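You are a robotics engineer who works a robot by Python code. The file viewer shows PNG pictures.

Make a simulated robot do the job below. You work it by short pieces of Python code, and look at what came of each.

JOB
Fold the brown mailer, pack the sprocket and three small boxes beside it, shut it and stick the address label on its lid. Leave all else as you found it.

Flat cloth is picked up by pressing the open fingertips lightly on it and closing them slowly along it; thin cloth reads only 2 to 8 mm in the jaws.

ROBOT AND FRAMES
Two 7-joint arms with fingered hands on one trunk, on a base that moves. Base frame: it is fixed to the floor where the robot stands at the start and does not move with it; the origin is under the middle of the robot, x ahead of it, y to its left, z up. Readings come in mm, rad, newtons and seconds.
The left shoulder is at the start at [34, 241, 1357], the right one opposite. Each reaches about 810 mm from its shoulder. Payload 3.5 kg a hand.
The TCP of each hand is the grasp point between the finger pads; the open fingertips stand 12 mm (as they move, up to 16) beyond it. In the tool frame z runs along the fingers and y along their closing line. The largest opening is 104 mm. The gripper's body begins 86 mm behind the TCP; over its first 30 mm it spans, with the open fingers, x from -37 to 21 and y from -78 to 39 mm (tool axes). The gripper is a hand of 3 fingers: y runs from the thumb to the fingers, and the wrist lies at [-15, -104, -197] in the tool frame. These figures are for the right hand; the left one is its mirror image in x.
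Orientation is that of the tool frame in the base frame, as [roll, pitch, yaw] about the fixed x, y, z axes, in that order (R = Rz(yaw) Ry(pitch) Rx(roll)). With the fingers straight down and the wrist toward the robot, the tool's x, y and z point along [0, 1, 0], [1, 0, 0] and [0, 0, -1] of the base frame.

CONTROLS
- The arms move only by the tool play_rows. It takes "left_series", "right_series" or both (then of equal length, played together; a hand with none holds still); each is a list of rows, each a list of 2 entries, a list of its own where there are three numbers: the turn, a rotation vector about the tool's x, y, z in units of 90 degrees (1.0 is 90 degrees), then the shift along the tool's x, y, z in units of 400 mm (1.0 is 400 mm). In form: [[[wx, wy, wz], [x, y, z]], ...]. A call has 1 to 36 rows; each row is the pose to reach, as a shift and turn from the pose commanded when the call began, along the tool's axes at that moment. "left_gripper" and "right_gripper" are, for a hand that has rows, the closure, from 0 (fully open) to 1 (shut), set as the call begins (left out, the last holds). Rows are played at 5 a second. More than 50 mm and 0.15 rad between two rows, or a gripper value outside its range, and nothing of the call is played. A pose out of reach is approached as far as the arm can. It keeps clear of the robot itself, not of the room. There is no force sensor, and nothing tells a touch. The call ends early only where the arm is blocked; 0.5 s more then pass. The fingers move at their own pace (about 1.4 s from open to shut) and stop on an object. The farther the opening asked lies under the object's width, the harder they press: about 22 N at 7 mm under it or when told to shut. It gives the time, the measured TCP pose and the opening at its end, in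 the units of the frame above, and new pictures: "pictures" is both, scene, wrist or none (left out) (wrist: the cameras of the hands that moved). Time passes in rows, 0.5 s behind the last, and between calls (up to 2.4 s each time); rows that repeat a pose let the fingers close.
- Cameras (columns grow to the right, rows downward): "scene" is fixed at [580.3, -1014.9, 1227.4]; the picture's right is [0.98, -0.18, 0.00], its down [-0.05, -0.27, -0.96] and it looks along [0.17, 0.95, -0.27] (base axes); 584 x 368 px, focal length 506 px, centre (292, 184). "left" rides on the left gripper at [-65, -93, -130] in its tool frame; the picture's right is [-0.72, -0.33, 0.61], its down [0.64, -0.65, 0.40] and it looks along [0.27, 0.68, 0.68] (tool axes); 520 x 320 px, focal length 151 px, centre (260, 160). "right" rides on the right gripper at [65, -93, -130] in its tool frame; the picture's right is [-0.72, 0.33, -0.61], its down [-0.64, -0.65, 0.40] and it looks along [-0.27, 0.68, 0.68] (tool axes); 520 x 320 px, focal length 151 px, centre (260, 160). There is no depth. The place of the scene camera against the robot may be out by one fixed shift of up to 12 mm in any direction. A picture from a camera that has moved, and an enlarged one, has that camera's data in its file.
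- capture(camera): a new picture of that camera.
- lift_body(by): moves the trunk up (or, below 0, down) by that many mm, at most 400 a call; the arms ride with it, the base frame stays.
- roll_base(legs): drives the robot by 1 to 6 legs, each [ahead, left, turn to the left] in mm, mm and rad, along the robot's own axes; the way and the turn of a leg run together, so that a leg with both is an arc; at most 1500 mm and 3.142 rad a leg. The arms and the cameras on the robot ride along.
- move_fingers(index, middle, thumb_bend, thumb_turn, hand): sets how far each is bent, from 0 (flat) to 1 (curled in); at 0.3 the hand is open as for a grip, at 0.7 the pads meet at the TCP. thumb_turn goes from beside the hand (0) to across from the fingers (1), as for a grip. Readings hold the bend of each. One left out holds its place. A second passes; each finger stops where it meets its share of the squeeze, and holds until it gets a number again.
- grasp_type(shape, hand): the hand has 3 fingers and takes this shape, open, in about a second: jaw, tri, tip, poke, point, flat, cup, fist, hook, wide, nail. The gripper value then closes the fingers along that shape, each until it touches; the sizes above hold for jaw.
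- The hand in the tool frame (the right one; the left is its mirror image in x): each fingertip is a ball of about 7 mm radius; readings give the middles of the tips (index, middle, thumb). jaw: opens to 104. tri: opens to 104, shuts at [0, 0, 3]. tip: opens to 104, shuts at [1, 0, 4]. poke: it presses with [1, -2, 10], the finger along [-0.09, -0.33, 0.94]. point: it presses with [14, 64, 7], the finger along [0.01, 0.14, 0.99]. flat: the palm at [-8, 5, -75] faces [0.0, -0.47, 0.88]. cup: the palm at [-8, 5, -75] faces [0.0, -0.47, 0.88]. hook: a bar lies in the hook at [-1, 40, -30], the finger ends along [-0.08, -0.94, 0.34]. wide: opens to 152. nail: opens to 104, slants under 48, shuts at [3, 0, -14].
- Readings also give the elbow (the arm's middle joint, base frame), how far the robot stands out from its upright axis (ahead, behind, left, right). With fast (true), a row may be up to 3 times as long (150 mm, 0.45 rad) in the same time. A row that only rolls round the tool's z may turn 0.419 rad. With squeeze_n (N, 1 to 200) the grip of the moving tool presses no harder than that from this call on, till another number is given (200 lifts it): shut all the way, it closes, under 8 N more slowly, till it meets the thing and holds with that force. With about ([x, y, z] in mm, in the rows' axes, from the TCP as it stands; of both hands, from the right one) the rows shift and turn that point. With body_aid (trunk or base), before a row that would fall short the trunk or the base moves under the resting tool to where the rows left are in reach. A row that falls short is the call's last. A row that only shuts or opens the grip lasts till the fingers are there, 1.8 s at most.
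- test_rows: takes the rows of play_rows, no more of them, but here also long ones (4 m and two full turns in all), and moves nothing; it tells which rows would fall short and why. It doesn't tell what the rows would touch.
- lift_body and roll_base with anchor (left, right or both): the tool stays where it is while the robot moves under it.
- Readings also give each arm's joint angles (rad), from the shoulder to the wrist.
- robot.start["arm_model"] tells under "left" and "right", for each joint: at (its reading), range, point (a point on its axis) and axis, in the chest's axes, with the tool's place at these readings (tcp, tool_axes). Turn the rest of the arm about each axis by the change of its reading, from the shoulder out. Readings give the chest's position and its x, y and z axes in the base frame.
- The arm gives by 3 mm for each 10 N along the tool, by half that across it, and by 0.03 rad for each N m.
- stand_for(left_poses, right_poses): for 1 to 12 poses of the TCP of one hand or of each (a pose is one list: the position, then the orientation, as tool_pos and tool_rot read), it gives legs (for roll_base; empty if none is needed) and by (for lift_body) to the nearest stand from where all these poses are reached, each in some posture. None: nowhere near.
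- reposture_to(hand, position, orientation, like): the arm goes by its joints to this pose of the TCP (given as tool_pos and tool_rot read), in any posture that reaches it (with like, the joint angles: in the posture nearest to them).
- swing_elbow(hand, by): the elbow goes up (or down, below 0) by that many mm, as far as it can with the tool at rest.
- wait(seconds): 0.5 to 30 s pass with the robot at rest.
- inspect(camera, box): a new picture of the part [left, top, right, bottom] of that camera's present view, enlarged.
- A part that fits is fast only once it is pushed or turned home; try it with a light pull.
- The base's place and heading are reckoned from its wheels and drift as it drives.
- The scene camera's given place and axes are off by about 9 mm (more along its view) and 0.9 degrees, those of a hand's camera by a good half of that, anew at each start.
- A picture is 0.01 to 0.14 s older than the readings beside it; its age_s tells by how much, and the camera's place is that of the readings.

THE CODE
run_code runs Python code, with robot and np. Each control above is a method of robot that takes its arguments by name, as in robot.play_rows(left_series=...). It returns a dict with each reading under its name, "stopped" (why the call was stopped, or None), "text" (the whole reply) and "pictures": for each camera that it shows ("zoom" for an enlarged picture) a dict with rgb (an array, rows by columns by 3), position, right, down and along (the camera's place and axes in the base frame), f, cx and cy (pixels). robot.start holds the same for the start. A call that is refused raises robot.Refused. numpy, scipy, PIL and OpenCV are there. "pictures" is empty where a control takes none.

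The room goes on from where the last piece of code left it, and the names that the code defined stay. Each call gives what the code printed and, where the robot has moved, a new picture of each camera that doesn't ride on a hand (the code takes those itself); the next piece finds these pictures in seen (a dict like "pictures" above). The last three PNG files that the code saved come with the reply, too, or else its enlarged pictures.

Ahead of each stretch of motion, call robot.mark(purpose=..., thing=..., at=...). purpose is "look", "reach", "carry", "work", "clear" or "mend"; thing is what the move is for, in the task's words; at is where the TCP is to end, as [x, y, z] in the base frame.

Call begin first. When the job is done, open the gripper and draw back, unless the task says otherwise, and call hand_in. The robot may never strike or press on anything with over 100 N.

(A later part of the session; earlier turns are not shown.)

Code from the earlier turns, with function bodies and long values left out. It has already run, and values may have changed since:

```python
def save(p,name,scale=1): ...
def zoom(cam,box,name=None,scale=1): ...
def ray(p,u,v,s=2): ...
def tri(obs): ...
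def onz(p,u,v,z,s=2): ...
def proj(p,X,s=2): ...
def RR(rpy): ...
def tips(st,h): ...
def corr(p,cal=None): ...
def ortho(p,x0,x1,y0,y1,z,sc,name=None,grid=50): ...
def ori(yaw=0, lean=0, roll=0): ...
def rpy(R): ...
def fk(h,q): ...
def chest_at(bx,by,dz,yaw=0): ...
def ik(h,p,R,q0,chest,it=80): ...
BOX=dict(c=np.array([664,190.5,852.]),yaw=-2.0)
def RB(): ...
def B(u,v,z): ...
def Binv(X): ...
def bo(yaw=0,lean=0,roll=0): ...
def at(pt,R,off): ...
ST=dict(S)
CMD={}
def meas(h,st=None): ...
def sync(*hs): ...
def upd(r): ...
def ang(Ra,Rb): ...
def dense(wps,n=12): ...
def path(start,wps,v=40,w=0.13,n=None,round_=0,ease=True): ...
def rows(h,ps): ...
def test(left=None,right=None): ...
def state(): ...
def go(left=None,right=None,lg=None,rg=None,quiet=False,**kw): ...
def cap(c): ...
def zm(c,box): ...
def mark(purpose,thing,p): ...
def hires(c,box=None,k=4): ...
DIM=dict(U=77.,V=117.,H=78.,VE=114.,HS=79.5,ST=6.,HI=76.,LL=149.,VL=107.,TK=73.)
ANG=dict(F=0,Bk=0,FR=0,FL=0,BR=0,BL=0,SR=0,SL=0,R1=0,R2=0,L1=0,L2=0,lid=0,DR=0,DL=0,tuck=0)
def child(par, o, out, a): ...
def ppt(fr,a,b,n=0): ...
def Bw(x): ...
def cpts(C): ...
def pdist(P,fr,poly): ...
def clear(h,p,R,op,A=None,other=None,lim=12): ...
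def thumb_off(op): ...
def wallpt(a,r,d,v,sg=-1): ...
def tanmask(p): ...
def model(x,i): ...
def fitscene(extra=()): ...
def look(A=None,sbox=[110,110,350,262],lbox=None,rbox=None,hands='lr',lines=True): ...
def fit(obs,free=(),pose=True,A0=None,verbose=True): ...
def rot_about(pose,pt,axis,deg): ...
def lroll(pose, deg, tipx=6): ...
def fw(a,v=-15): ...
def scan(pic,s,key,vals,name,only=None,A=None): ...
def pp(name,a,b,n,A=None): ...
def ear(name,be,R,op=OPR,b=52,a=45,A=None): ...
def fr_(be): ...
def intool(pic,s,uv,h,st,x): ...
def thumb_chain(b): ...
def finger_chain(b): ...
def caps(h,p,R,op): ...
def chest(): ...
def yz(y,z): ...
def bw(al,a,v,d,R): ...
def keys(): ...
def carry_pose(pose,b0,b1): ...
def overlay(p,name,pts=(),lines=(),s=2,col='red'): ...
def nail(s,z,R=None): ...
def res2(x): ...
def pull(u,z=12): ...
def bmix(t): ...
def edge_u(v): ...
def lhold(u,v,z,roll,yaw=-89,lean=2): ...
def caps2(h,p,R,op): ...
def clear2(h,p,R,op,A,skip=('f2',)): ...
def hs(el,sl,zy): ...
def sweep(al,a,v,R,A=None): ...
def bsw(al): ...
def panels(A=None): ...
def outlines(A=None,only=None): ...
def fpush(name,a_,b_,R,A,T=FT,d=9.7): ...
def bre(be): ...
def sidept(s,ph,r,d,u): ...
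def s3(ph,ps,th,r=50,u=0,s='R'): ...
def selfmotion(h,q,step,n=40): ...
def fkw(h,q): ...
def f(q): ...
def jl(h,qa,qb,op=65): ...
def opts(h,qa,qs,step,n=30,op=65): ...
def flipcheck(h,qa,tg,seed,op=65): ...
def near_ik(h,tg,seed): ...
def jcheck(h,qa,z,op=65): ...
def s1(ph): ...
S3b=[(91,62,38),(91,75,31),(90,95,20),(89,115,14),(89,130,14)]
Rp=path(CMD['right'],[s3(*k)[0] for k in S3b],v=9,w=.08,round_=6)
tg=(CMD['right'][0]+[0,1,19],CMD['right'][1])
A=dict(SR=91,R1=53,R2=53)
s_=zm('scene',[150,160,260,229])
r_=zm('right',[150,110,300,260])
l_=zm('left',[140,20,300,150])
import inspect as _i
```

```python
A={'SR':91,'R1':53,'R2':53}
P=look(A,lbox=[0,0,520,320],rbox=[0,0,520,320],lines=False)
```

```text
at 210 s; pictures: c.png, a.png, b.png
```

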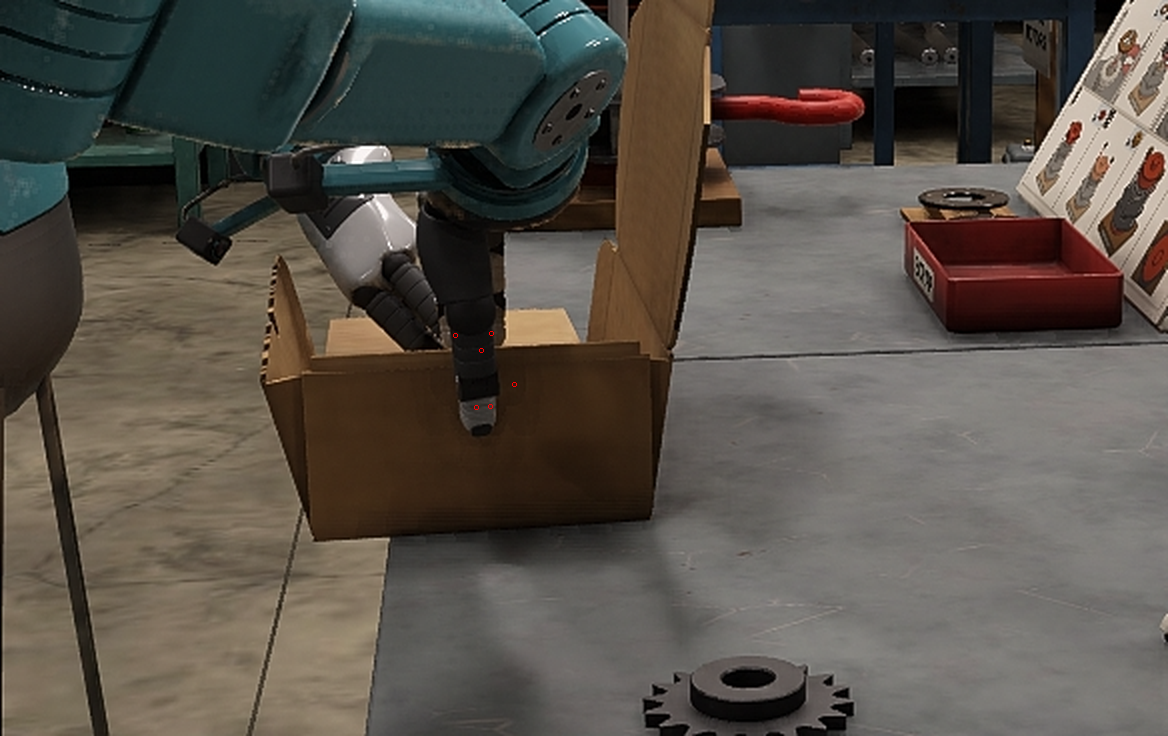

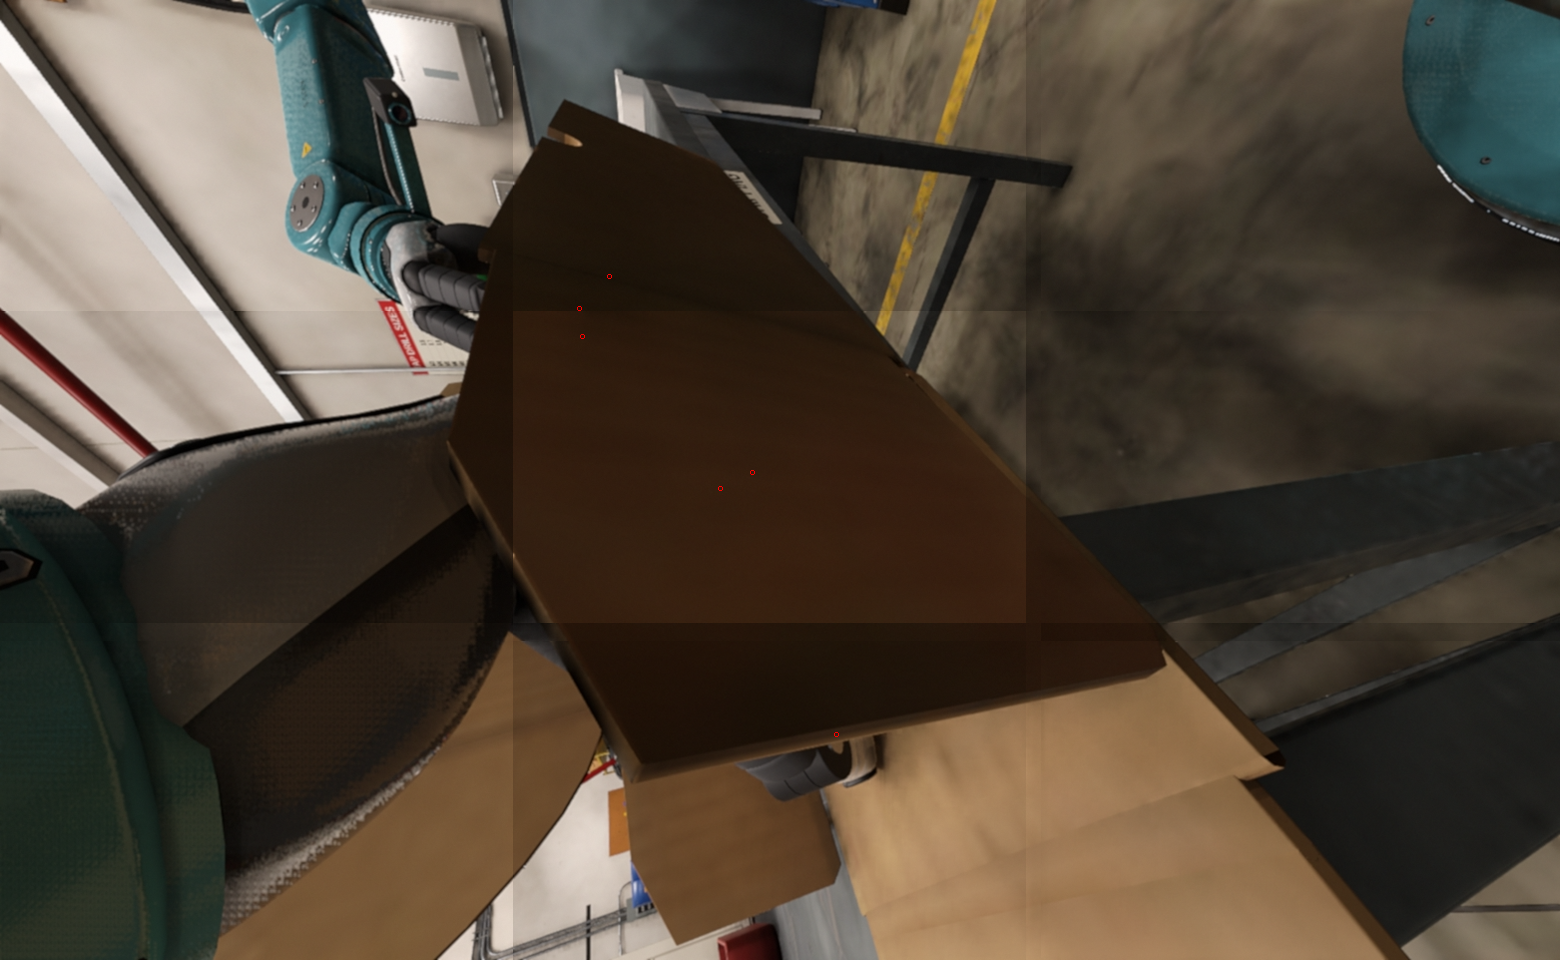

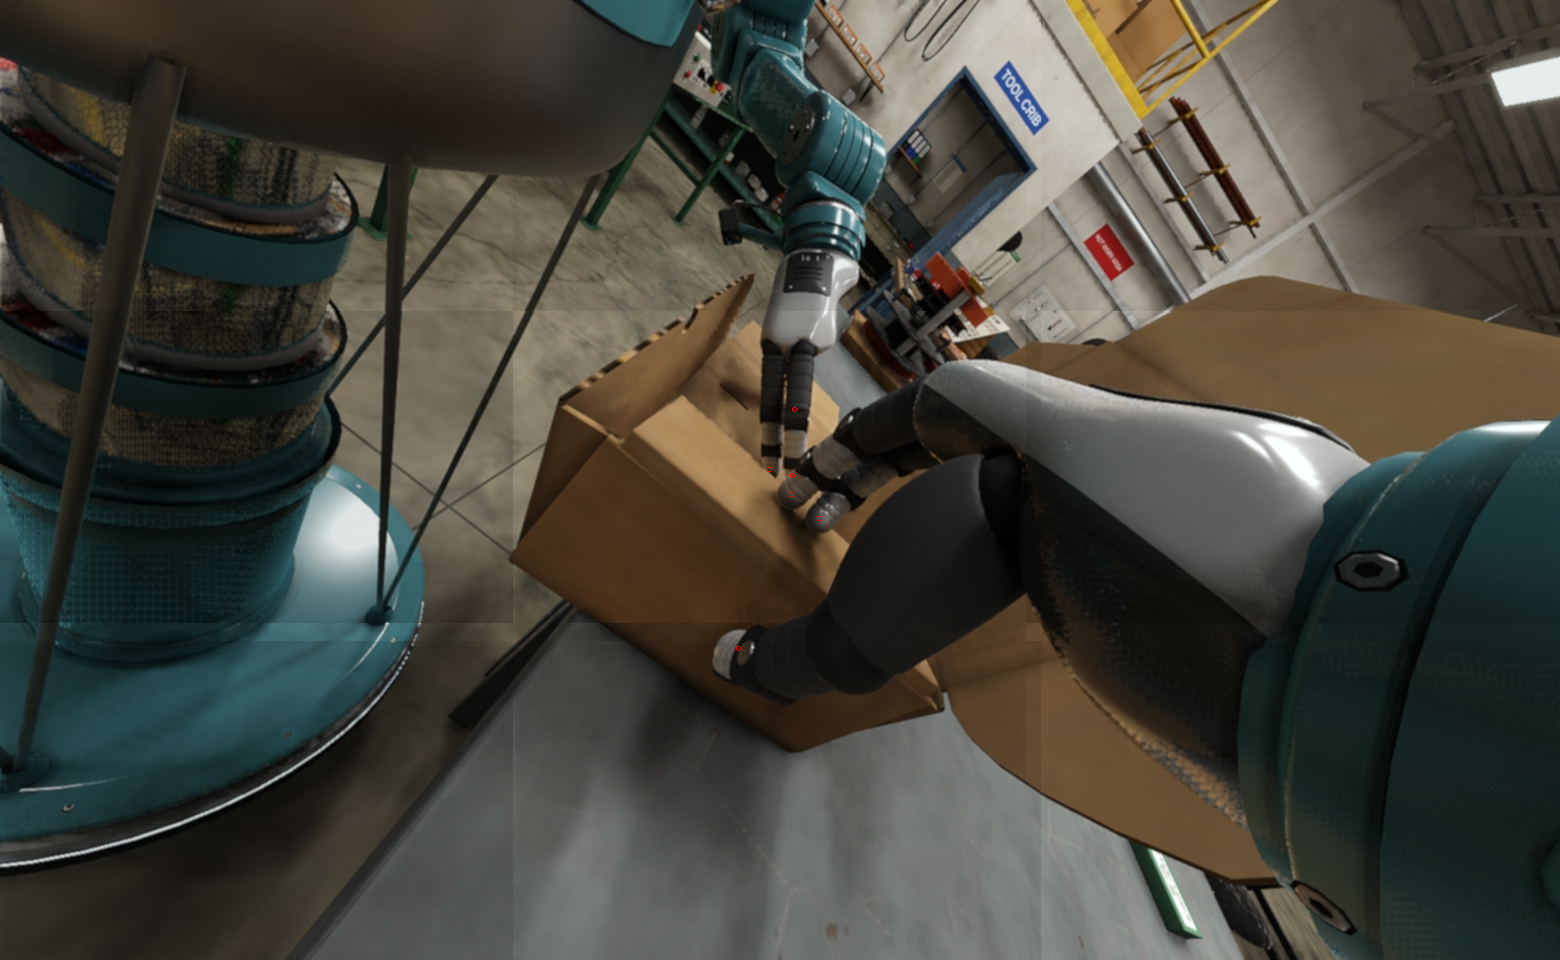

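```python
for k,(f,poly) in panels(A).items(): print(k,np.round(f[0],1),poly)
z1=zm('right',[160,110,260,200]);save(z1,'a.png',2.5)
z2=zm('scene',[155,155,215,225]);save(z2,'b.png',2.5)
z3=zm('right',[250,190,340,260]);save(z3,'c.png',2.5)
print(z1['rgb'].shape,z2['rgb'].shape)
```

```text
base [0. 0. 0.] [(-77.0, -117.0), (77.0, -117.0), (77.0, 117.0), (-77.0, 117.0)]
F [-77.   0.   0.] [(0, -114.0), (77.5, -114.0), (77.5, 114.0), (0, 114.0)]
FR [ -77. -114.    0.] [(0, -4), (69, -4), (73, -8), (73, -62), (48, -75), (0, -76)]
FL [-77. 114.   0.] [(0, 4), (69, 4), (73, 8), (73, 62), (48, 75), (0, 76)]
Bk [77.  0.  0.] [(0, -114.0), (77.5, -114.0), (77.5, 114.0), (0, 114.0)]
BR [  77. -114.    0.] [(0, 4), (69, 4), (73, 8), (73, 62), (48, 75), (0, 76)]
BL [ 77. 114.   0.] [(0, -4), (69, -4), (73, -8), (73, -62), (48, -75), (0, -76)]
lid [85.1  0.  77.1] [(0, -107.0), (149.0, -107.0), (149.0, 107.0), (0, 107.0)]
DR [  85.1 -107.    77.1] [(0, 1), (15, 4), (29, 12), (52, 35), (70, 62), (70, 117), (0, 143)]
DL [ 85.1 107.   77.1] [(0, -1), (15, -4), (29, -12), (52, -35), (70, -62), (70, -117), (0, -143)]
tuck [100.7   0.  225.3] [(0, -103), (53, -103), (67, -97), (73, -83), (73, 83), (67, 97), (53, 103), (0, 103)]
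SR [   0. -117.    0.] [(0, -78), (79.5, -78), (79.5, 78), (0, 78)]
R1 [   0.  -115.6   79.5] [(0, -74), (6.0, -74), (6.0, 74), (0, 74)]
R2 [   0.  -110.8   83. ] [(0, -74), (76.0, -71), (76.0, 71), (0, 74)]
SL [  0. 117.   0.] [(0, -78), (79.5, -78), (79.5, 78), (0, 78)]
L1 [  0.  196.5   0. ] [(0, -74), (6.0, -74), (6.0, 74), (0, 74)]
L2 [  0.  202.5   0. ] [(0, -74), (76.0, -71), (76.0, 71), (0, 74)]
(320, 520, 3) (368, 584, 3)
at 214 s; pictures: a.png, b.png, c.png
```

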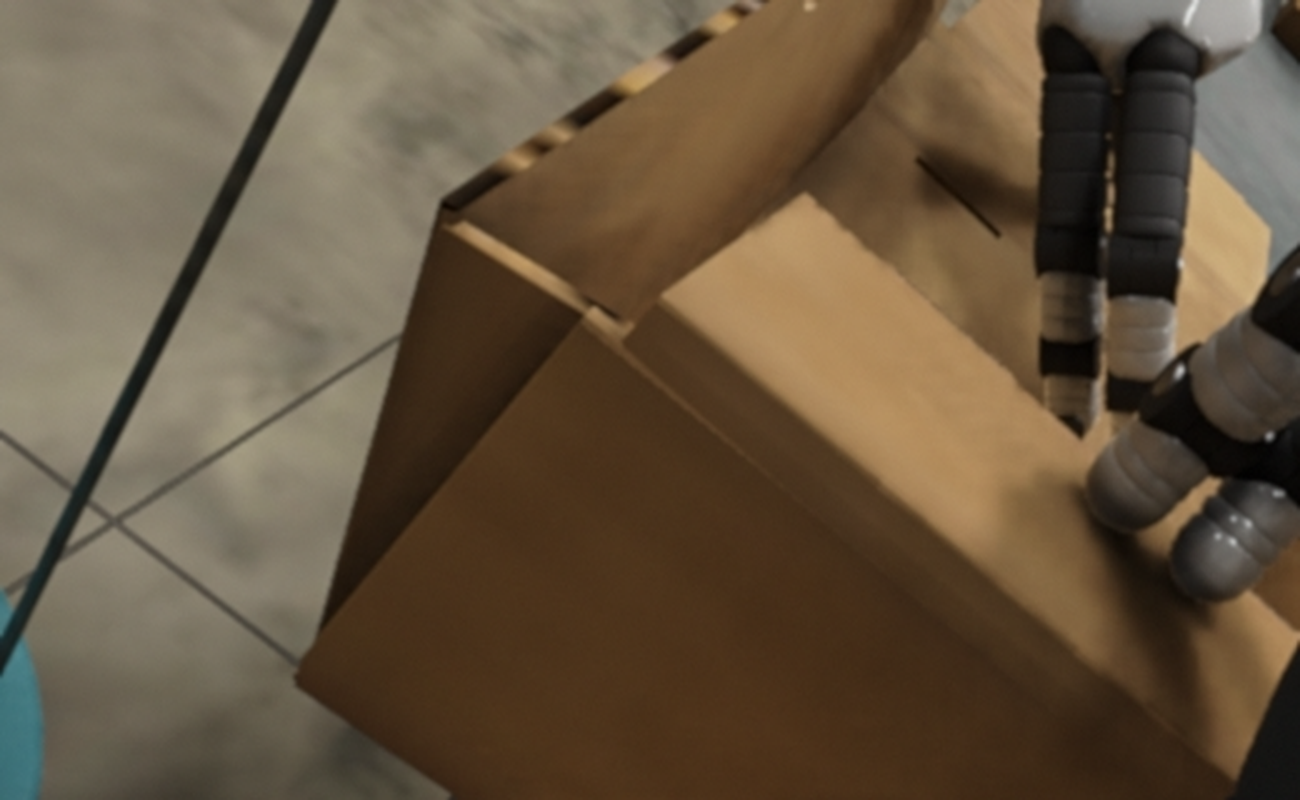

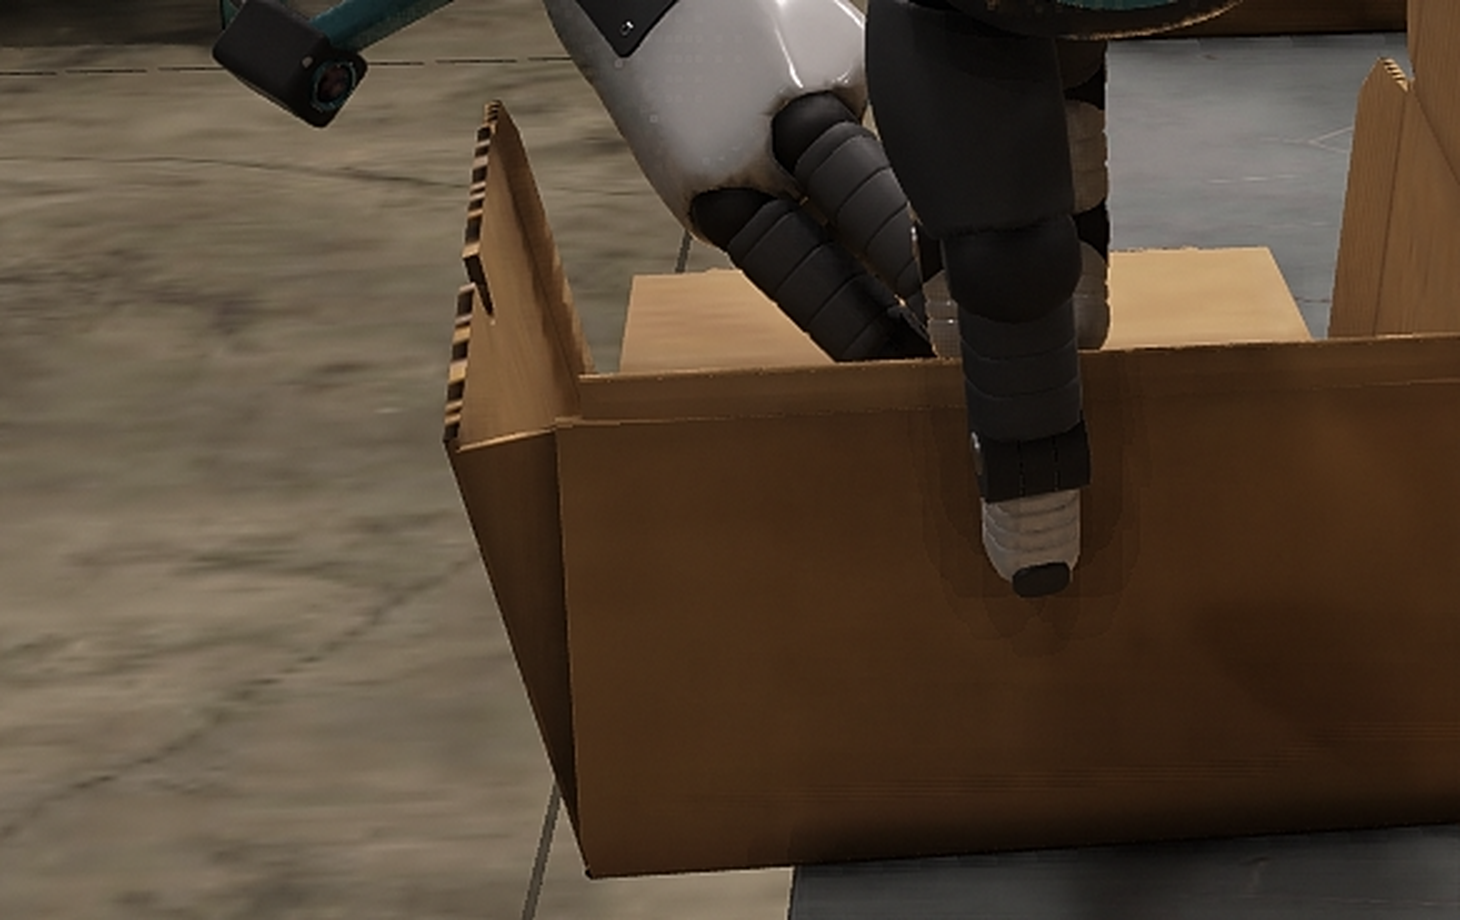

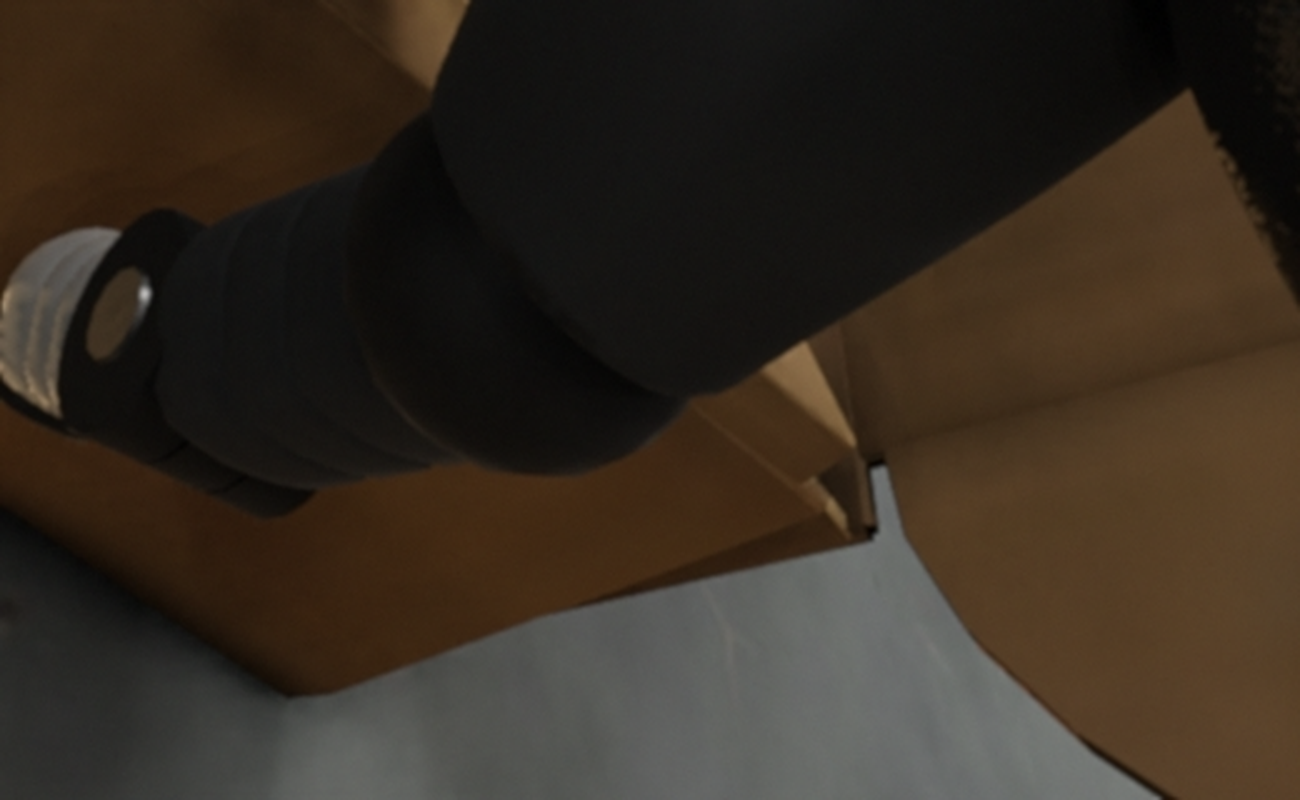

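```python
ANG.update(F=77.5,Bk=83.5,SR=91,R1=3,R2=103)
FML=np.array([2.5,58.5,3.3])
def lb(u,v,z,yaw,lean,roll,op=104):
    R=bo(yaw,lean,roll);T=np.array([[-6,op/2+6.5,3.2],[11.3,op/2+7,3.6]])
    W=T@R.T;j=W[:,2].argmin();off=T.mean(0)@R.T;off[2]=W[j,2]
    return B(u,v,z)-off,R
def wall_touch(pose,op=104,h='left'):
    N,P_,Rr=cpts(caps(h,*pose,op));N=np.array(N);m=np.char.startswith(N,'t');Pb=Binv(P_)
    for a in np.arange(110,60,-.5):
        fr,poly=panels({'F':a})['F'];d=pdist(Pb[m],fr,poly)-Rr[m]
        if d.min()<0: i=d.argmin();return a,str(N[m][i]),Pb[m][i].round()
    return None
print(ST['left_joints'] if 'left_joints' in ST else [k for k in ST])
for yaw,lean,roll in[(-25,-18,0),(-30,-20,0),(-35,-22,0),(-35,-30,0),(-45,-24,0),(-45,-28,0),(-25,-35,0),(-25,-30,0)]:
    ps=lb(-8,35,7,yaw,lean,roll)
    print(yaw,lean,roll,wall_touch(ps),Binv(ps[0]+ps[1]@[0,-60,2]).round(),clear('left',*ps,104,{'F':90},other=('right',*meas('right'),58)))
```

```text
['stopped', 'text', 'clock', 'left_tool_pos', 'left_tool_rot', 'left_opening', 'left_shape', 'left_bend', 'left_fingertips', 'left_joint angles', 'left_elbow', 'right_tool_pos', 'right_tool_rot', 'right_opening', 'right_shape', 'right_bend', 'right_fingertips', 'right_joint angles', 'right_elbow', 'trunk travel left (down, up)', 'robot x, y, heading', 'stands out', 'chest position', 'chest axes', 'pictures', 'arm_model', "left joints allow a turn about the tool's z of", "right joints allow a turn about the tool's z of"]
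-25 -18 0 (np.float64(87.5), 't1', array([-92.,  69.,  82.])) [-111.   80.   45.] {'base': ('f', -1), 'F': ('t0', 2), 'table': ('f', 2)}
-30 -20 0 (np.float64(90.5), 't1', array([-89.,  77.,  79.])) [-106.   88.   49.] {'base': ('f', -1), 'F': ('t1', -1), 'table': ('f', 2)}
-35 -22 0 (np.float64(94.0), 't1', array([-83.,  83.,  82.])) [-99.  96.  53.] {'base': ('f', -1), 'F': ('t1', -4), 'table': ('f', 2)}
-35 -30 0 (np.float64(95.0), 't1', array([-81.,  81.,  84.])) [-93.  91.  68.] {'base': ('f', -1), 'F': ('t1', -4), 'table': ('f', 2)}
-45 -24 0 (np.float64(101.0), 't1', array([-74.,  96.,  80.])) [-86. 109.  57.] {'base': ('f', -1), 'F': ('t1', -10), 'FL': ('t2', 0), 'table': ('f', 2)}
-45 -28 0 (np.float64(101.5), 't1', array([-73.,  95.,  80.])) [-84. 107.  64.] {'base': ('f', -1), 'F': ('t2', -8), 'FL': ('t2', 1), 'table': ('f', 2)}
-25 -35 0 (np.float64(86.5), 't2', array([-91.,  70.,  81.])) [-97.  73.  77.] {'base': ('f', -1), 'F': ('t2', 3), 'table': ('f', 2)}
-25 -30 0 (np.float64(90.0), 't1', array([-88.,  68.,  84.])) [-102.   76.   68.] {'base': ('f', -1), 'F': ('t1', 0), 'table': ('f', 2)}
at 214 s; pictures: none, as the robot has not moved
```

```python
for op in(104,80,60,40,10): print(op,thumb_chain(0.7-0.4*op/104).round().tolist(),finger_chain(0.7-0.4*op/104).round().tolist())
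print(ST['left_joint angles'],ST['right_joint angles'],ST['left_bend'],ST['left_fingertips'])
print([ (j['range']) for j in robot.start['arm_model']['left']['joints']] if 'joints' in robot.start['arm_model']['left'] else robot.start['arm_model']['left'])
p0=CMD['left']
h1=lb(-12,35,7,-12,-20,0)
print(wall_touch(h1))
up=(p0[0]+[0,0,40],p0[1]); ab=(h1[0]+[-12,0,50],h1[1])
pl=path(p0,[up,ab,h1],round_=5)
test(left=pl)
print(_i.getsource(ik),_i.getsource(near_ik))
```

```text
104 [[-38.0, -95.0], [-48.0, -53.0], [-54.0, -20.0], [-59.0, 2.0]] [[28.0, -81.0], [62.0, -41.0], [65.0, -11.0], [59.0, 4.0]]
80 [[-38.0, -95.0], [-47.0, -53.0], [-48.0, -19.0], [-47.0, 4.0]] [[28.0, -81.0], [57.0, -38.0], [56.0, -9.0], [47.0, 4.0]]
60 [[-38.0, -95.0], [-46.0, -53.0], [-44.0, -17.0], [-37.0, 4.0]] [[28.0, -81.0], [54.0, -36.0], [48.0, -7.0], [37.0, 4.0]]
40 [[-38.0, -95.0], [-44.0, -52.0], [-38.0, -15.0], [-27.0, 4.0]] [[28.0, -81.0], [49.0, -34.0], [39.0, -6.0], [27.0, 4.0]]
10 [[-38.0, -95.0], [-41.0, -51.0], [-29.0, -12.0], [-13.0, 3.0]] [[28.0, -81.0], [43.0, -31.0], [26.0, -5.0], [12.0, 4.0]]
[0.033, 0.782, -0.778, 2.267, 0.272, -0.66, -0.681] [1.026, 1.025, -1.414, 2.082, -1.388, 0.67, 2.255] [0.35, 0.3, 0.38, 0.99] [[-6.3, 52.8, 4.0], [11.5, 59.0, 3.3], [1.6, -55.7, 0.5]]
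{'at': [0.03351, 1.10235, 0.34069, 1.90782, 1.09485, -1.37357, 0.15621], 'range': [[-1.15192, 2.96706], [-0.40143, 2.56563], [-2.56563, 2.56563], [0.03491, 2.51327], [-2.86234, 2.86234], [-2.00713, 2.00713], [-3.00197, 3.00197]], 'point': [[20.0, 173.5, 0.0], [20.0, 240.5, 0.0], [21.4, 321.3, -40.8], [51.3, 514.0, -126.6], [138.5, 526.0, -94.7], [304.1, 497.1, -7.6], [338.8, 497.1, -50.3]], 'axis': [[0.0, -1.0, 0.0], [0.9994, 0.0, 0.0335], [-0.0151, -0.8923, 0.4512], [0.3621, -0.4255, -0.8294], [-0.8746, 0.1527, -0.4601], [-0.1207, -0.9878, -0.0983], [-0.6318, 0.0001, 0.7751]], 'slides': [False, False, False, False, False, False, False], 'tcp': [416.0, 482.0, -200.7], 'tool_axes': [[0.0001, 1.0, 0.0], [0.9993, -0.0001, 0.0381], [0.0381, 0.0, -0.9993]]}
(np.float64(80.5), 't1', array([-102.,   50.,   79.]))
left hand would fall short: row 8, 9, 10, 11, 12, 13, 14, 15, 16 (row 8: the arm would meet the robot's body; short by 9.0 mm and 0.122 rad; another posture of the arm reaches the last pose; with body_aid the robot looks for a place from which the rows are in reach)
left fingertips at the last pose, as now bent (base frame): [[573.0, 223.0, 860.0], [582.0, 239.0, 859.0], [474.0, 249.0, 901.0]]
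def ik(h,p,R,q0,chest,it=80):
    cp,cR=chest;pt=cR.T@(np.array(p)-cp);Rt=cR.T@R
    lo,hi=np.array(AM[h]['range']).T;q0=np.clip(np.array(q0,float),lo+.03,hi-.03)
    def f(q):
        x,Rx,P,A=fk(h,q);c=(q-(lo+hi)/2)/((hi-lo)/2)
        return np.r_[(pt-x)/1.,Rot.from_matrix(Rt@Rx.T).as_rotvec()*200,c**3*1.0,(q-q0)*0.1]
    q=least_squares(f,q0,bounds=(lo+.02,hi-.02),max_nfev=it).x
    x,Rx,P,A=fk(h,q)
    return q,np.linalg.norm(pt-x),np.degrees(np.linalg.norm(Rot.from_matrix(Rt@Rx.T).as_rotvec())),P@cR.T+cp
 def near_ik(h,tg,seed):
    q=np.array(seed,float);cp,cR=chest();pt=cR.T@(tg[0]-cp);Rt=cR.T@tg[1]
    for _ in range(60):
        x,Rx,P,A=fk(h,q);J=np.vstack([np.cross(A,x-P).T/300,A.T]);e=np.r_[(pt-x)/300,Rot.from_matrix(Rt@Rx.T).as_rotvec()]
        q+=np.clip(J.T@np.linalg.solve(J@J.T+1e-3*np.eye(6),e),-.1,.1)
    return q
at 216 s; pictures: scene
```

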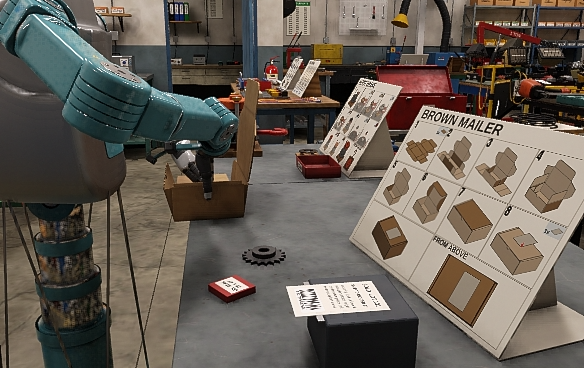

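```python
TH=np.array([0,-59.3,2.])
def lt(u,v,z,yaw,lean,roll): return at(B(u,v,z),bo(yaw,lean,roll),TH)
def wall_touch(pose,op=104,h='left',part='f'):
    N,P_,Rr=cpts(caps2(h,*pose,op));N=np.array(N);m=np.char.startswith(N,part);Pb=Binv(P_)
    for a in np.arange(55,115,.5):
        fr,poly=panels({'F':a})['F'];d=pdist(Pb[m],fr,poly)-Rr[m];n=(Pb[m]-fr[0])@fr[3]
        if a>60 and d.min()>0 and n[d.argmin()]<0: return a,str(N[m][d.argmin()]),Pb[m][d.argmin()].round()
for lean,roll in[(25,30),(25,38),(30,35)]:
  for yaw in(-140,-134,-128,-122,-116):
    ps=lt(-7,65,7,yaw,lean,roll)
    print(yaw,lean,roll,wall_touch(ps),Binv(ps[0]+np.array([[-6,59,3],[11.5,59,3.5]])@ps[1].T).round().tolist(),clear('left',*ps,104,{'F':88},other=('right',*meas('right'),58),lim=20))
```

```text
-140 25 30 (np.float64(81.0), 'f1', array([-101.,   20.,   78.])) [[-109.0, 19.0, 47.0], [-99.0, 7.0, 55.0]] {'base': ('t2', -1), 'F': ('palm', 5), 'FL': ('palm', 13), 'table': ('t2', 2)}
-134 25 30 (np.float64(85.0), 'f2', array([-93.,  -3.,  54.])) [[-103.0, 8.0, 47.0], [-92.0, -3.0, 55.0]] {'base': ('t2', -1), 'F': ('f', 3), 'FL': ('palm', 16), 'table': ('t2', 2)}
-128 25 30 (np.float64(92.5), 'f2', array([-85., -11.,  54.])) [[-97.0, -2.0, 47.0], [-85.0, -11.0, 55.0]] {'base': ('t2', -1), 'F': ('f', -4), 'FL': ('palm', 18), 'table': ('t2', 2)}
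-122 25 30 (np.float64(101.5), 'f2', array([-77., -19.,  54.])) [[-89.0, -11.0, 47.0], [-76.0, -19.0, 55.0]] {'base': ('t2', -1), 'F': ('f', -9), 'FL': ('cam', 16), 'R2': ('f', 19), 'table': ('t2', 2)}
-116 25 30 (np.float64(111.0), 'f2', array([-67., -26.,  54.])) [[-81.0, -19.0, 47.0], [-67.0, -26.0, 55.0]] {'base': ('t2', -1), 'F': ('f', -7), 'FL': ('cam', 2), 'R2': ('f', 11), 'table': ('t2', 2)}
-140 25 38 (np.float64(83.0), 'f0', array([-95.,  93.,  85.])) [[-112.0, 23.0, 42.0], [-103.0, 12.0, 52.0]] {'base': ('t2', -1), 'F': ('palm', -5), 'FL': ('palm', -2), 'table': ('t2', 2)}
-134 25 38 (np.float64(80.0), 'f0', array([-100.,   79.,   83.])) [[-107.0, 12.0, 42.0], [-97.0, 2.0, 52.0]] {'base': ('t2', -1), 'F': ('palm', -4), 'FL': ('palm', 1), 'table': ('t2', 2)}
-128 25 38 (np.float64(87.0), 'f2', array([-90.,  -7.,  52.])) [[-101.0, 2.0, 42.0], [-90.0, -7.0, 52.0]] {'base': ('t2', -1), 'F': ('palm', -3), 'FL': ('palm', 3), 'table': ('t2', 2)}
-122 25 38 (np.float64(96.0), 'f2', array([-82., -16.,  52.])) [[-94.0, -8.0, 42.0], [-82.0, -15.0, 52.0]] {'base': ('t2', -1), 'F': ('f', -7), 'FL': ('palm', 5), 'table': ('t2', 2)}
-116 25 38 (np.float64(106.0), 'f2', array([-73., -23.,  52.])) [[-86.0, -16.0, 42.0], [-73.0, -23.0, 52.0]] {'base': ('t2', -1), 'F': ('f', -9), 'FL': ('cam', -1), 'R2': ('f', 16), 'table': ('t2', 2)}
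-140 30 35 (np.float64(78.5), 'f1', array([-104.,   29.,   78.])) [[-111.0, 28.0, 51.0], [-101.0, 17.0, 61.0]] {'base': ('t2', -1), 'F': ('palm', 2), 'FL': ('palm', 4), 'table': ('t2', 2)}
-134 30 35 (np.float64(82.0), 'f2', array([-96.,   7.,  60.])) [[-106.0, 18.0, 51.0], [-96.0, 7.0, 61.0]] {'base': ('t2', -1), 'F': ('palm', 1), 'FL': ('palm', 5), 'table': ('t2', 2)}
-128 30 35 (np.float64(88.0), 'f2', array([-90.,  -2.,  60.])) [[-101.0, 7.0, 51.0], [-89.0, -2.0, 61.0]] {'base': ('t2', -1), 'F': ('f', 0), 'FL': ('palm', 7), 'table': ('t2', 2)}
-122 30 35 (np.float64(95.0), 'f2', array([-82., -10.,  60.])) [[-94.0, -2.0, 51.0], [-82.0, -10.0, 61.0]] {'base': ('t2', -1), 'F': ('f', -7), 'FL': ('palm', 8), 'table': ('t2', 2)}
-116 30 35 (np.float64(103.0), 'f2', array([-74., -17.,  60.])) [[-87.0, -11.0, 51.0], [-74.0, -17.0, 61.0]] {'base': ('t2', -1), 'F': ('f', -9), 'FL': ('palm', 9), 'R2': ('f', 18), 'table': ('t2', 2)}
at 216 s; pictures: none, as the robot has not moved
```

```python
def chk(h,pl,op,A,other=None,lim=6,step=1):
    for i,ps in enumerate(pl):
        if i%step==0 or i==len(pl)-1:
            c=clear(h,*ps,op,A,other=other,lim=lim)
            if c: print(i,Binv(ps[0]).round(),c)
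for yaw in(-146,-143,-132,-129,-126): print(yaw,wall_touch(lt(-12,65,7,yaw,22,20)))
L1=lt(-12,65,7,-144,22,20);L1d=lt(-12,65,-1.5,-144,22,20);L2=lt(-12,65,-1.5,-128,22,20)
p0=CMD['left']
pl=path(p0,[(p0[0]+[0,0,42],bo(-92,10,36)),lt(-2,105,62,-120,22,24),lt(-12,65,52,-144,22,20),L1],round_=4)+path(L1,[L1d],v=5,ease=False)
chk('left',pl,104,{},other=('right',*meas('right'),58))
test(left=pl+path(L1d,[L2]))
for ps in(pl[5],pl[8],L1,L2): print(near_ik('left',ps,ST['left_joint angles']).round(2))
```

```text
-146 (np.float64(78.0), 'f1', array([-106.,   16.,   76.]))
-143 (np.float64(80.0), 'f1', array([-103.,   12.,   76.]))
-132 (np.float64(88.5), 'f1', array([-91.,  -5.,  76.]))
-129 (np.float64(93.0), 'f2', array([-85., -18.,  51.]))
-126 (np.float64(98.0), 'f2', array([-80., -22.,  51.]))
0 [ 12. 113.  15.] {'base': ('f', 5), 'SL': ('t2', 1), 'table': ('t2', 4)}
10 [-61.  40.  50.] {'F': ('f', 1)}
11 [-61.  40.  30.] {'base': ('t2', -1), 'F': ('f', -2), 'table': ('t2', 2)}
12 [-61.  40.  25.] {'base': ('t2', -5), 'F': ('f', -3), 'table': ('t2', -2)}
13 [-61.  40.  21.] {'base': ('t2', -8), 'F': ('f', -4), 'table': ('t2', -6)}
every row is in reach
left fingertips at the last pose, as now bent (base frame): [[502.0, 188.0, 886.0], [511.0, 175.0, 895.0], [579.0, 258.0, 853.0]]
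[ 0.9  1.  -1.4  2.1  1.8 -0.6 -1.6]
[ 0.7  0.7 -1.   1.9  1.9 -1.2 -1.7]
[ 0.7  0.6 -1.1  1.7  1.9 -1.3 -1.9]
[ 0.7  0.7 -1.2  1.8  1.8 -1.  -1.7]
at 218 s; pictures: scene
```

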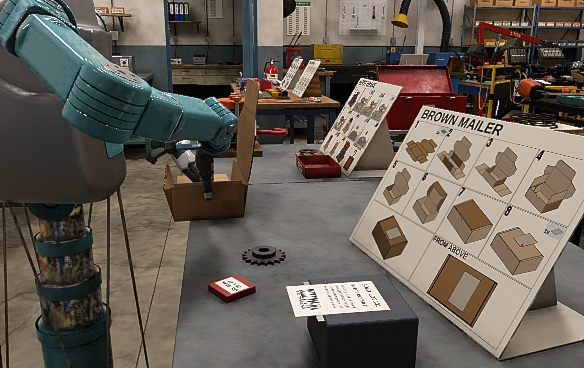

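```python
L1=lt(-15,65,7,-145,22,20);L1d=lt(-15,65,-0.5,-145,22,20)
print(wall_touch(L1))
pl=path(p0,[(p0[0]+[0,0,42],bo(-92,10,36)),lt(-2,105,62,-120,22,24),lt(-15,65,52,-145,22,20),L1],round_=4)+path(L1,[L1d],v=4,ease=False)
mark('mend','brown mailer: hold the base and the leaning front wall',L1[0])
go(left=pl,lg=0)
print(ST['left_joint angles'],ST['left_bend'])
P=look(lines=False,hands='r')
```

```text
(np.float64(76.0), 'f1', array([-108.,   15.,   76.]))
left box [-66.   40.6  27.7] err [-1.8 -0.1  5.6] rot 1.1 open 99.4 tips [[-118.8, 18.3, 42.9], [-109.5, 4.7, 48.5], [-16.5, 63.2, 7.0]]
right box [  -2.  -103.    69.8] err [ 0.4  0.5 -0.2] rot 0.5 open 57.3 tips [[-7.7, -67.4, 75.3], [8.9, -67.3, 75.3], [-2.5, -138.8, 58.7]]
[0.778, 0.606, -1.208, 1.759, 1.895, -1.269, -1.878] [0.3, 0.3, 0.15, 0.99]
at 222 s; pictures: scene, c.png, b.png
```

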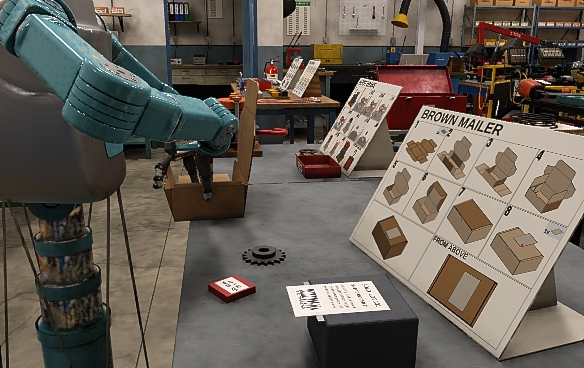

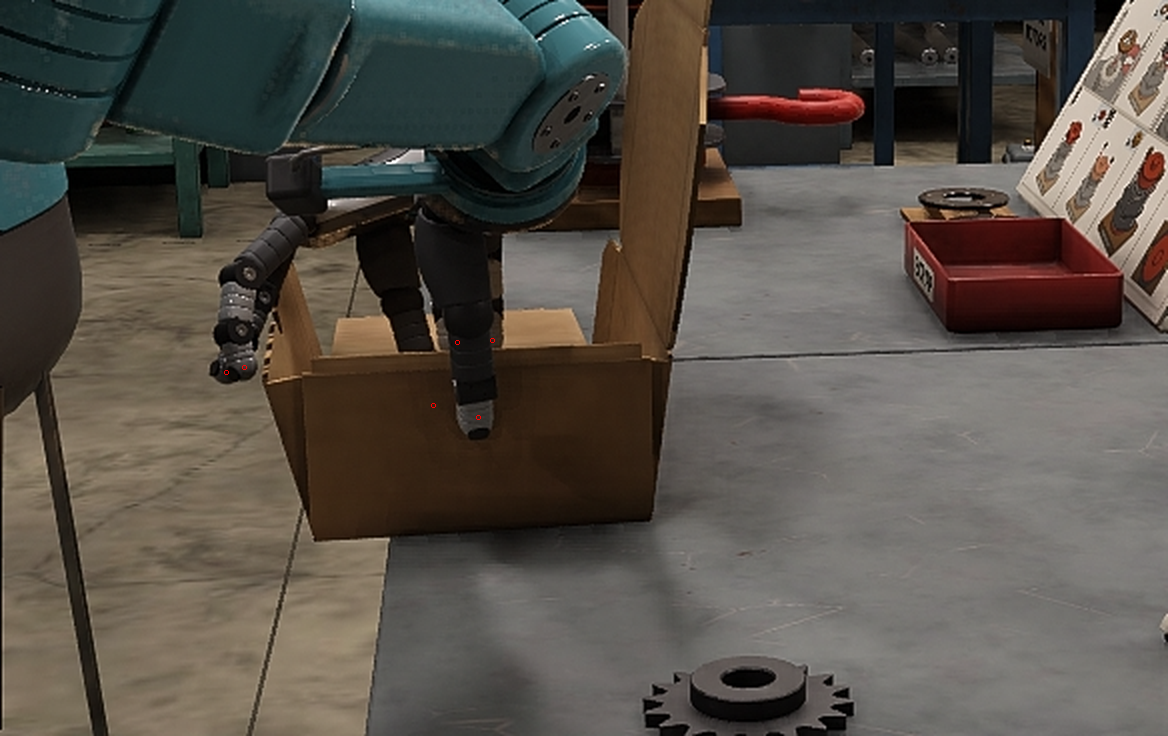

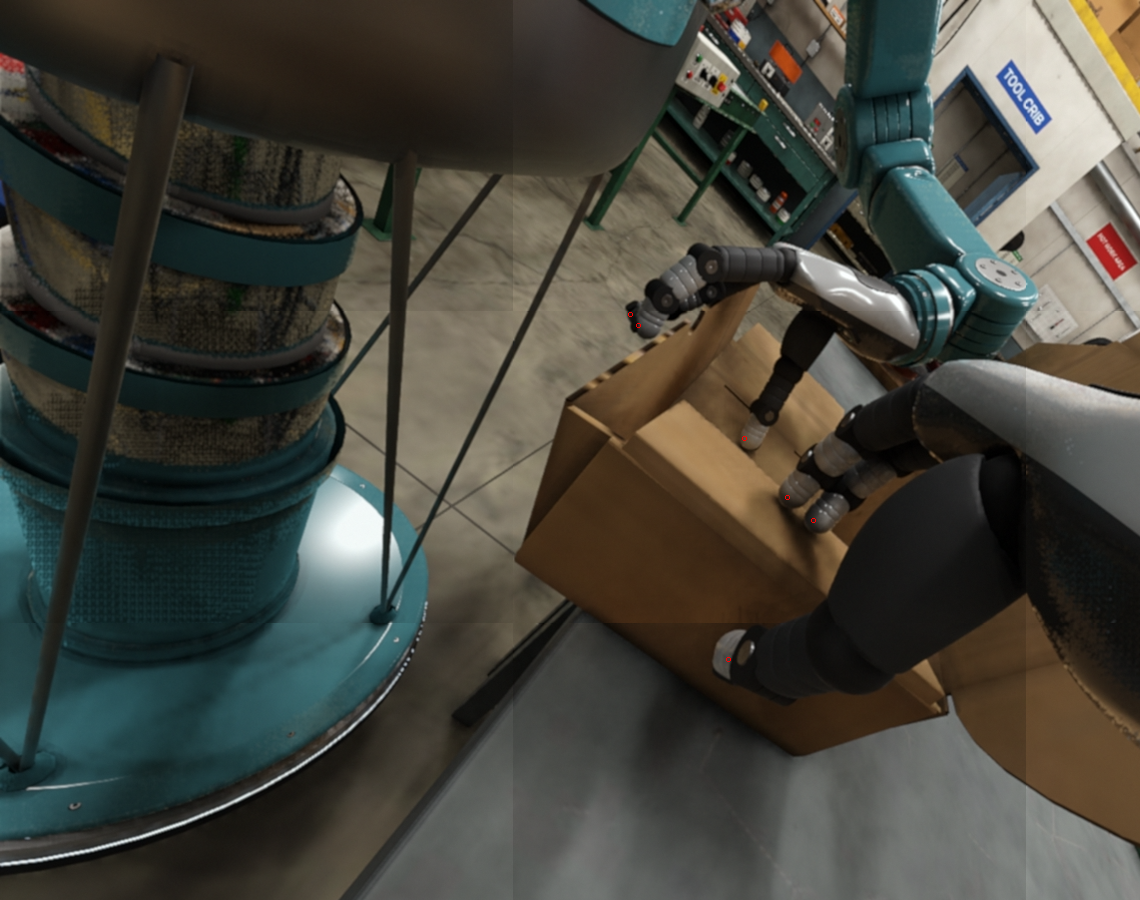

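```python
obs=[(P['s'],2,'SR',0,-78,-3,(314,540)),(P['s'],2,'SR',0,78,-3,(652,521)),(P['s'],2,'SR',79.5,-78,-3,(304,376)),(P['s'],2,'SR',79.5,78,-3,(650,360)),
(P['s'],2,'L2',76,-71,0,(337,318)),(P['s'],2,'L2',76,71,0,(573,309)),(P['s'],2,'F',77.5,-114,-3,(264,381)),
(P['r'],1,'SR',0,-78,-3,(516,558)),(P['r'],1,'SR',0,78,-3,(797,755)),(P['r'],1,'SR',79.5,-78,-3,(611,438)),(P['r'],1,'SR',79.5,78,-3,(932,706)),(P['r'],1,'F',77.5,-114,-3,(566,401)),(P['r'],1,'R2',76,-71,-3,(683,399)),(P['r'],1,'R2',0,-74,-3,(636,430)),(P['r'],1,'Bk',77.5,-114,-3,(948,712))]
print([ (k,np.round(panels()[k][0][2],1)) for k in('SR','R2','L2','F','Bk')])
b0=dict(BOX);o=fit(obs,free=('SR','F','Bk','R1','R2'))
overlay(corr(P['r']),'b.png',[],outlines(o),s=1);overlay(corr(P['s']),'c.png',[],outlines(o))
```

```text
[('SR', array([ 1.,  0., -0.])), ('R2', array([ 1.,  0., -0.])), ('L2', array([-1.,  0.,  0.])), ('F', array([ 0., -1.,  0.])), ('Bk', array([0., 1., 0.]))]
box [597.1 191.9 852.5] 1.1 {'SR': 96.9, 'F': -38.9, 'Bk': 88.9, 'R1': -39.6, 'R2': 141.9} res [   2.8    0.4    4.9   -0.5    3.1   -3.7    3.2   -3.9  149.8   -2.6 -143.8    9.4  -22.5   64.2   -9.     7.7   -2.2   12.4    0.6   -0.     1.8
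    0.4   41.3  -35.6    0.3    0.3    0.4    0.3   -4.4    4.5]
at 222 s; pictures: b.png, c.png
```

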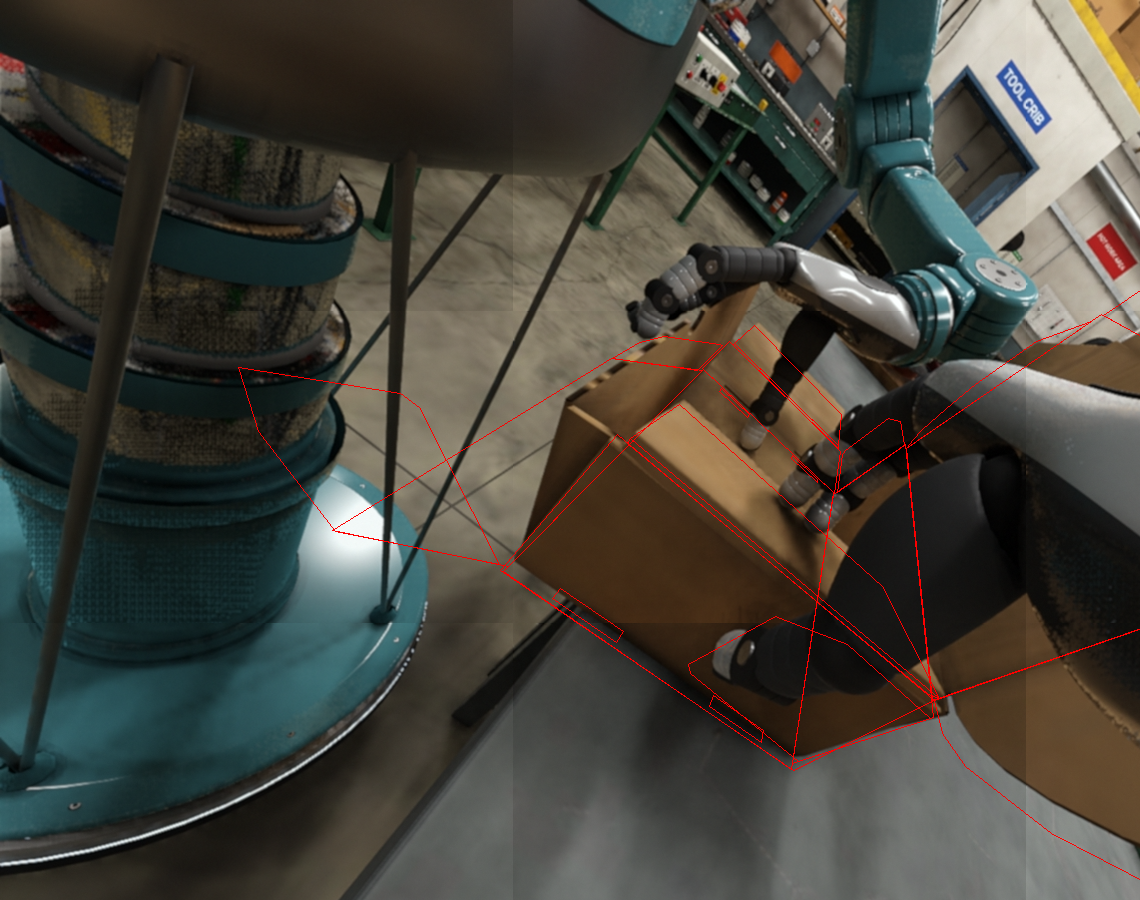

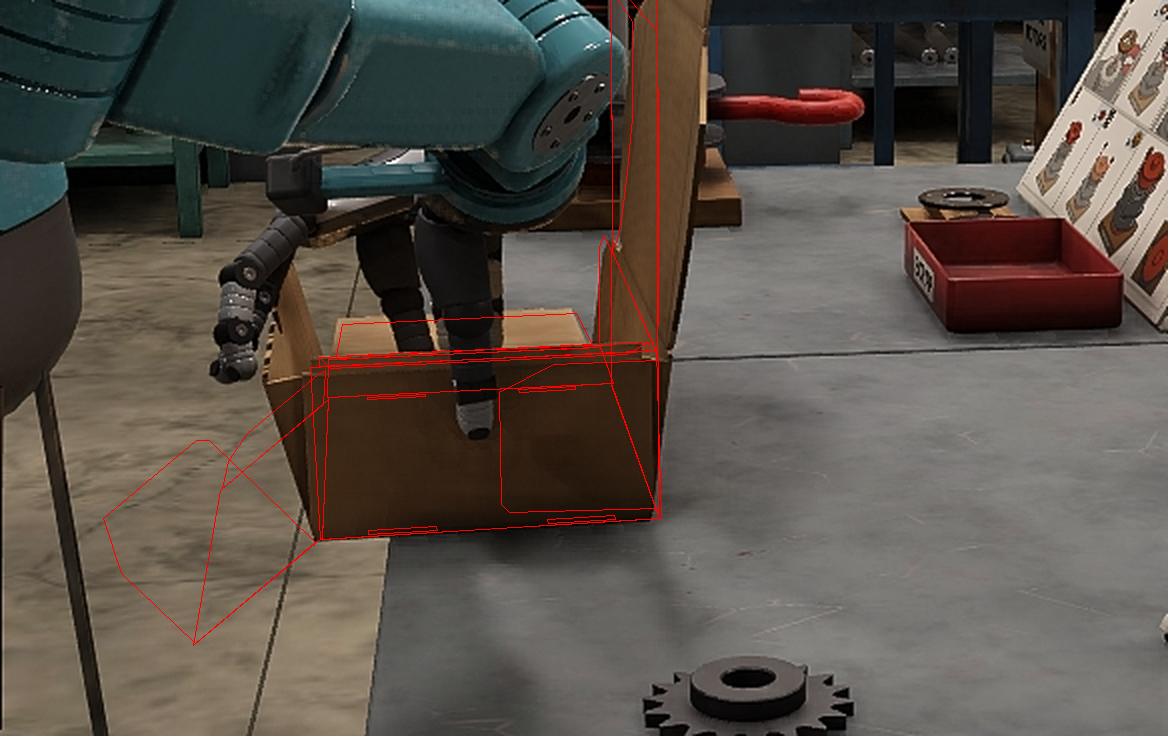

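```python
BOX.update(c=np.array([592.5,197,852.5]),yaw=1.8)
obs=[(P['s'],2,'SR',0,-78,-3,(314,540)),(P['s'],2,'SR',0,78,-3,(652,521)),(P['s'],2,'SR',79.5,-78,-3,(304,376)),(P['s'],2,'SR',79.5,78,-3,(650,360)),
(P['s'],2,'L2',76,71,0,(337,318)),(P['s'],2,'L2',76,-71,0,(573,309)),(P['s'],2,'F',77.5,114,-3,(264,381)),
(P['r'],1,'SR',0,-78,-3,(516,558)),(P['r'],1,'SR',0,78,-3,(797,755)),(P['r'],1,'SR',79.5,-78,-3,(611,438)),(P['r'],1,'SR',79.5,78,-3,(932,706)),(P['r'],1,'F',77.5,114,-3,(566,401)),(P['r'],1,'R2',76,-71,-3,(683,399)),(P['r'],1,'R2',0,-74,-3,(636,430)),(P['r'],1,'Bk',77.5,-114,-3,(948,712))]
o=fit(obs,free=('SR','F','Bk','R1','R2'))
overlay(corr(P['r']),'b.png',[],outlines(o),s=1);overlay(corr(P['s']),'c.png',[],outlines(o));state()
```

```text
box [595.3 201.5 852.5] 1.23 {'SR': 88.8, 'F': 77.9, 'Bk': 80.4, 'R1': -23.6, 'R2': 134.3} res [ 1.6 -2.3  2.4 -3.2  1.6 -3.3  2.  -3.6  1.1  1.6 -0.8  0.7  1.4 -2.6 -3.  -0.6 -1.9 -0.4 -1.5 -0.2  1.1  1.2 -0.8 -2.3 -0.9 -0.8 -0.7 -0.8 -0.
  0. ]
left box [-69.3  35.5  27.7] err [-1.8 -0.1  5.6] rot 1.1 open 99.4 tips [[-121.9, 12.6, 42.9], [-112.5, -0.9, 48.5], [-20.0, 58.5, 7.0]]
right box [  -3.9 -107.5   69.8] err [ 0.4  0.5 -0.2] rot 0.5 open 57.3 tips [[-9.9, -72.0, 75.3], [6.7, -71.6, 75.3], [-4.1, -143.2, 58.7]]
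at 222 s; pictures: b.png, c.png
```

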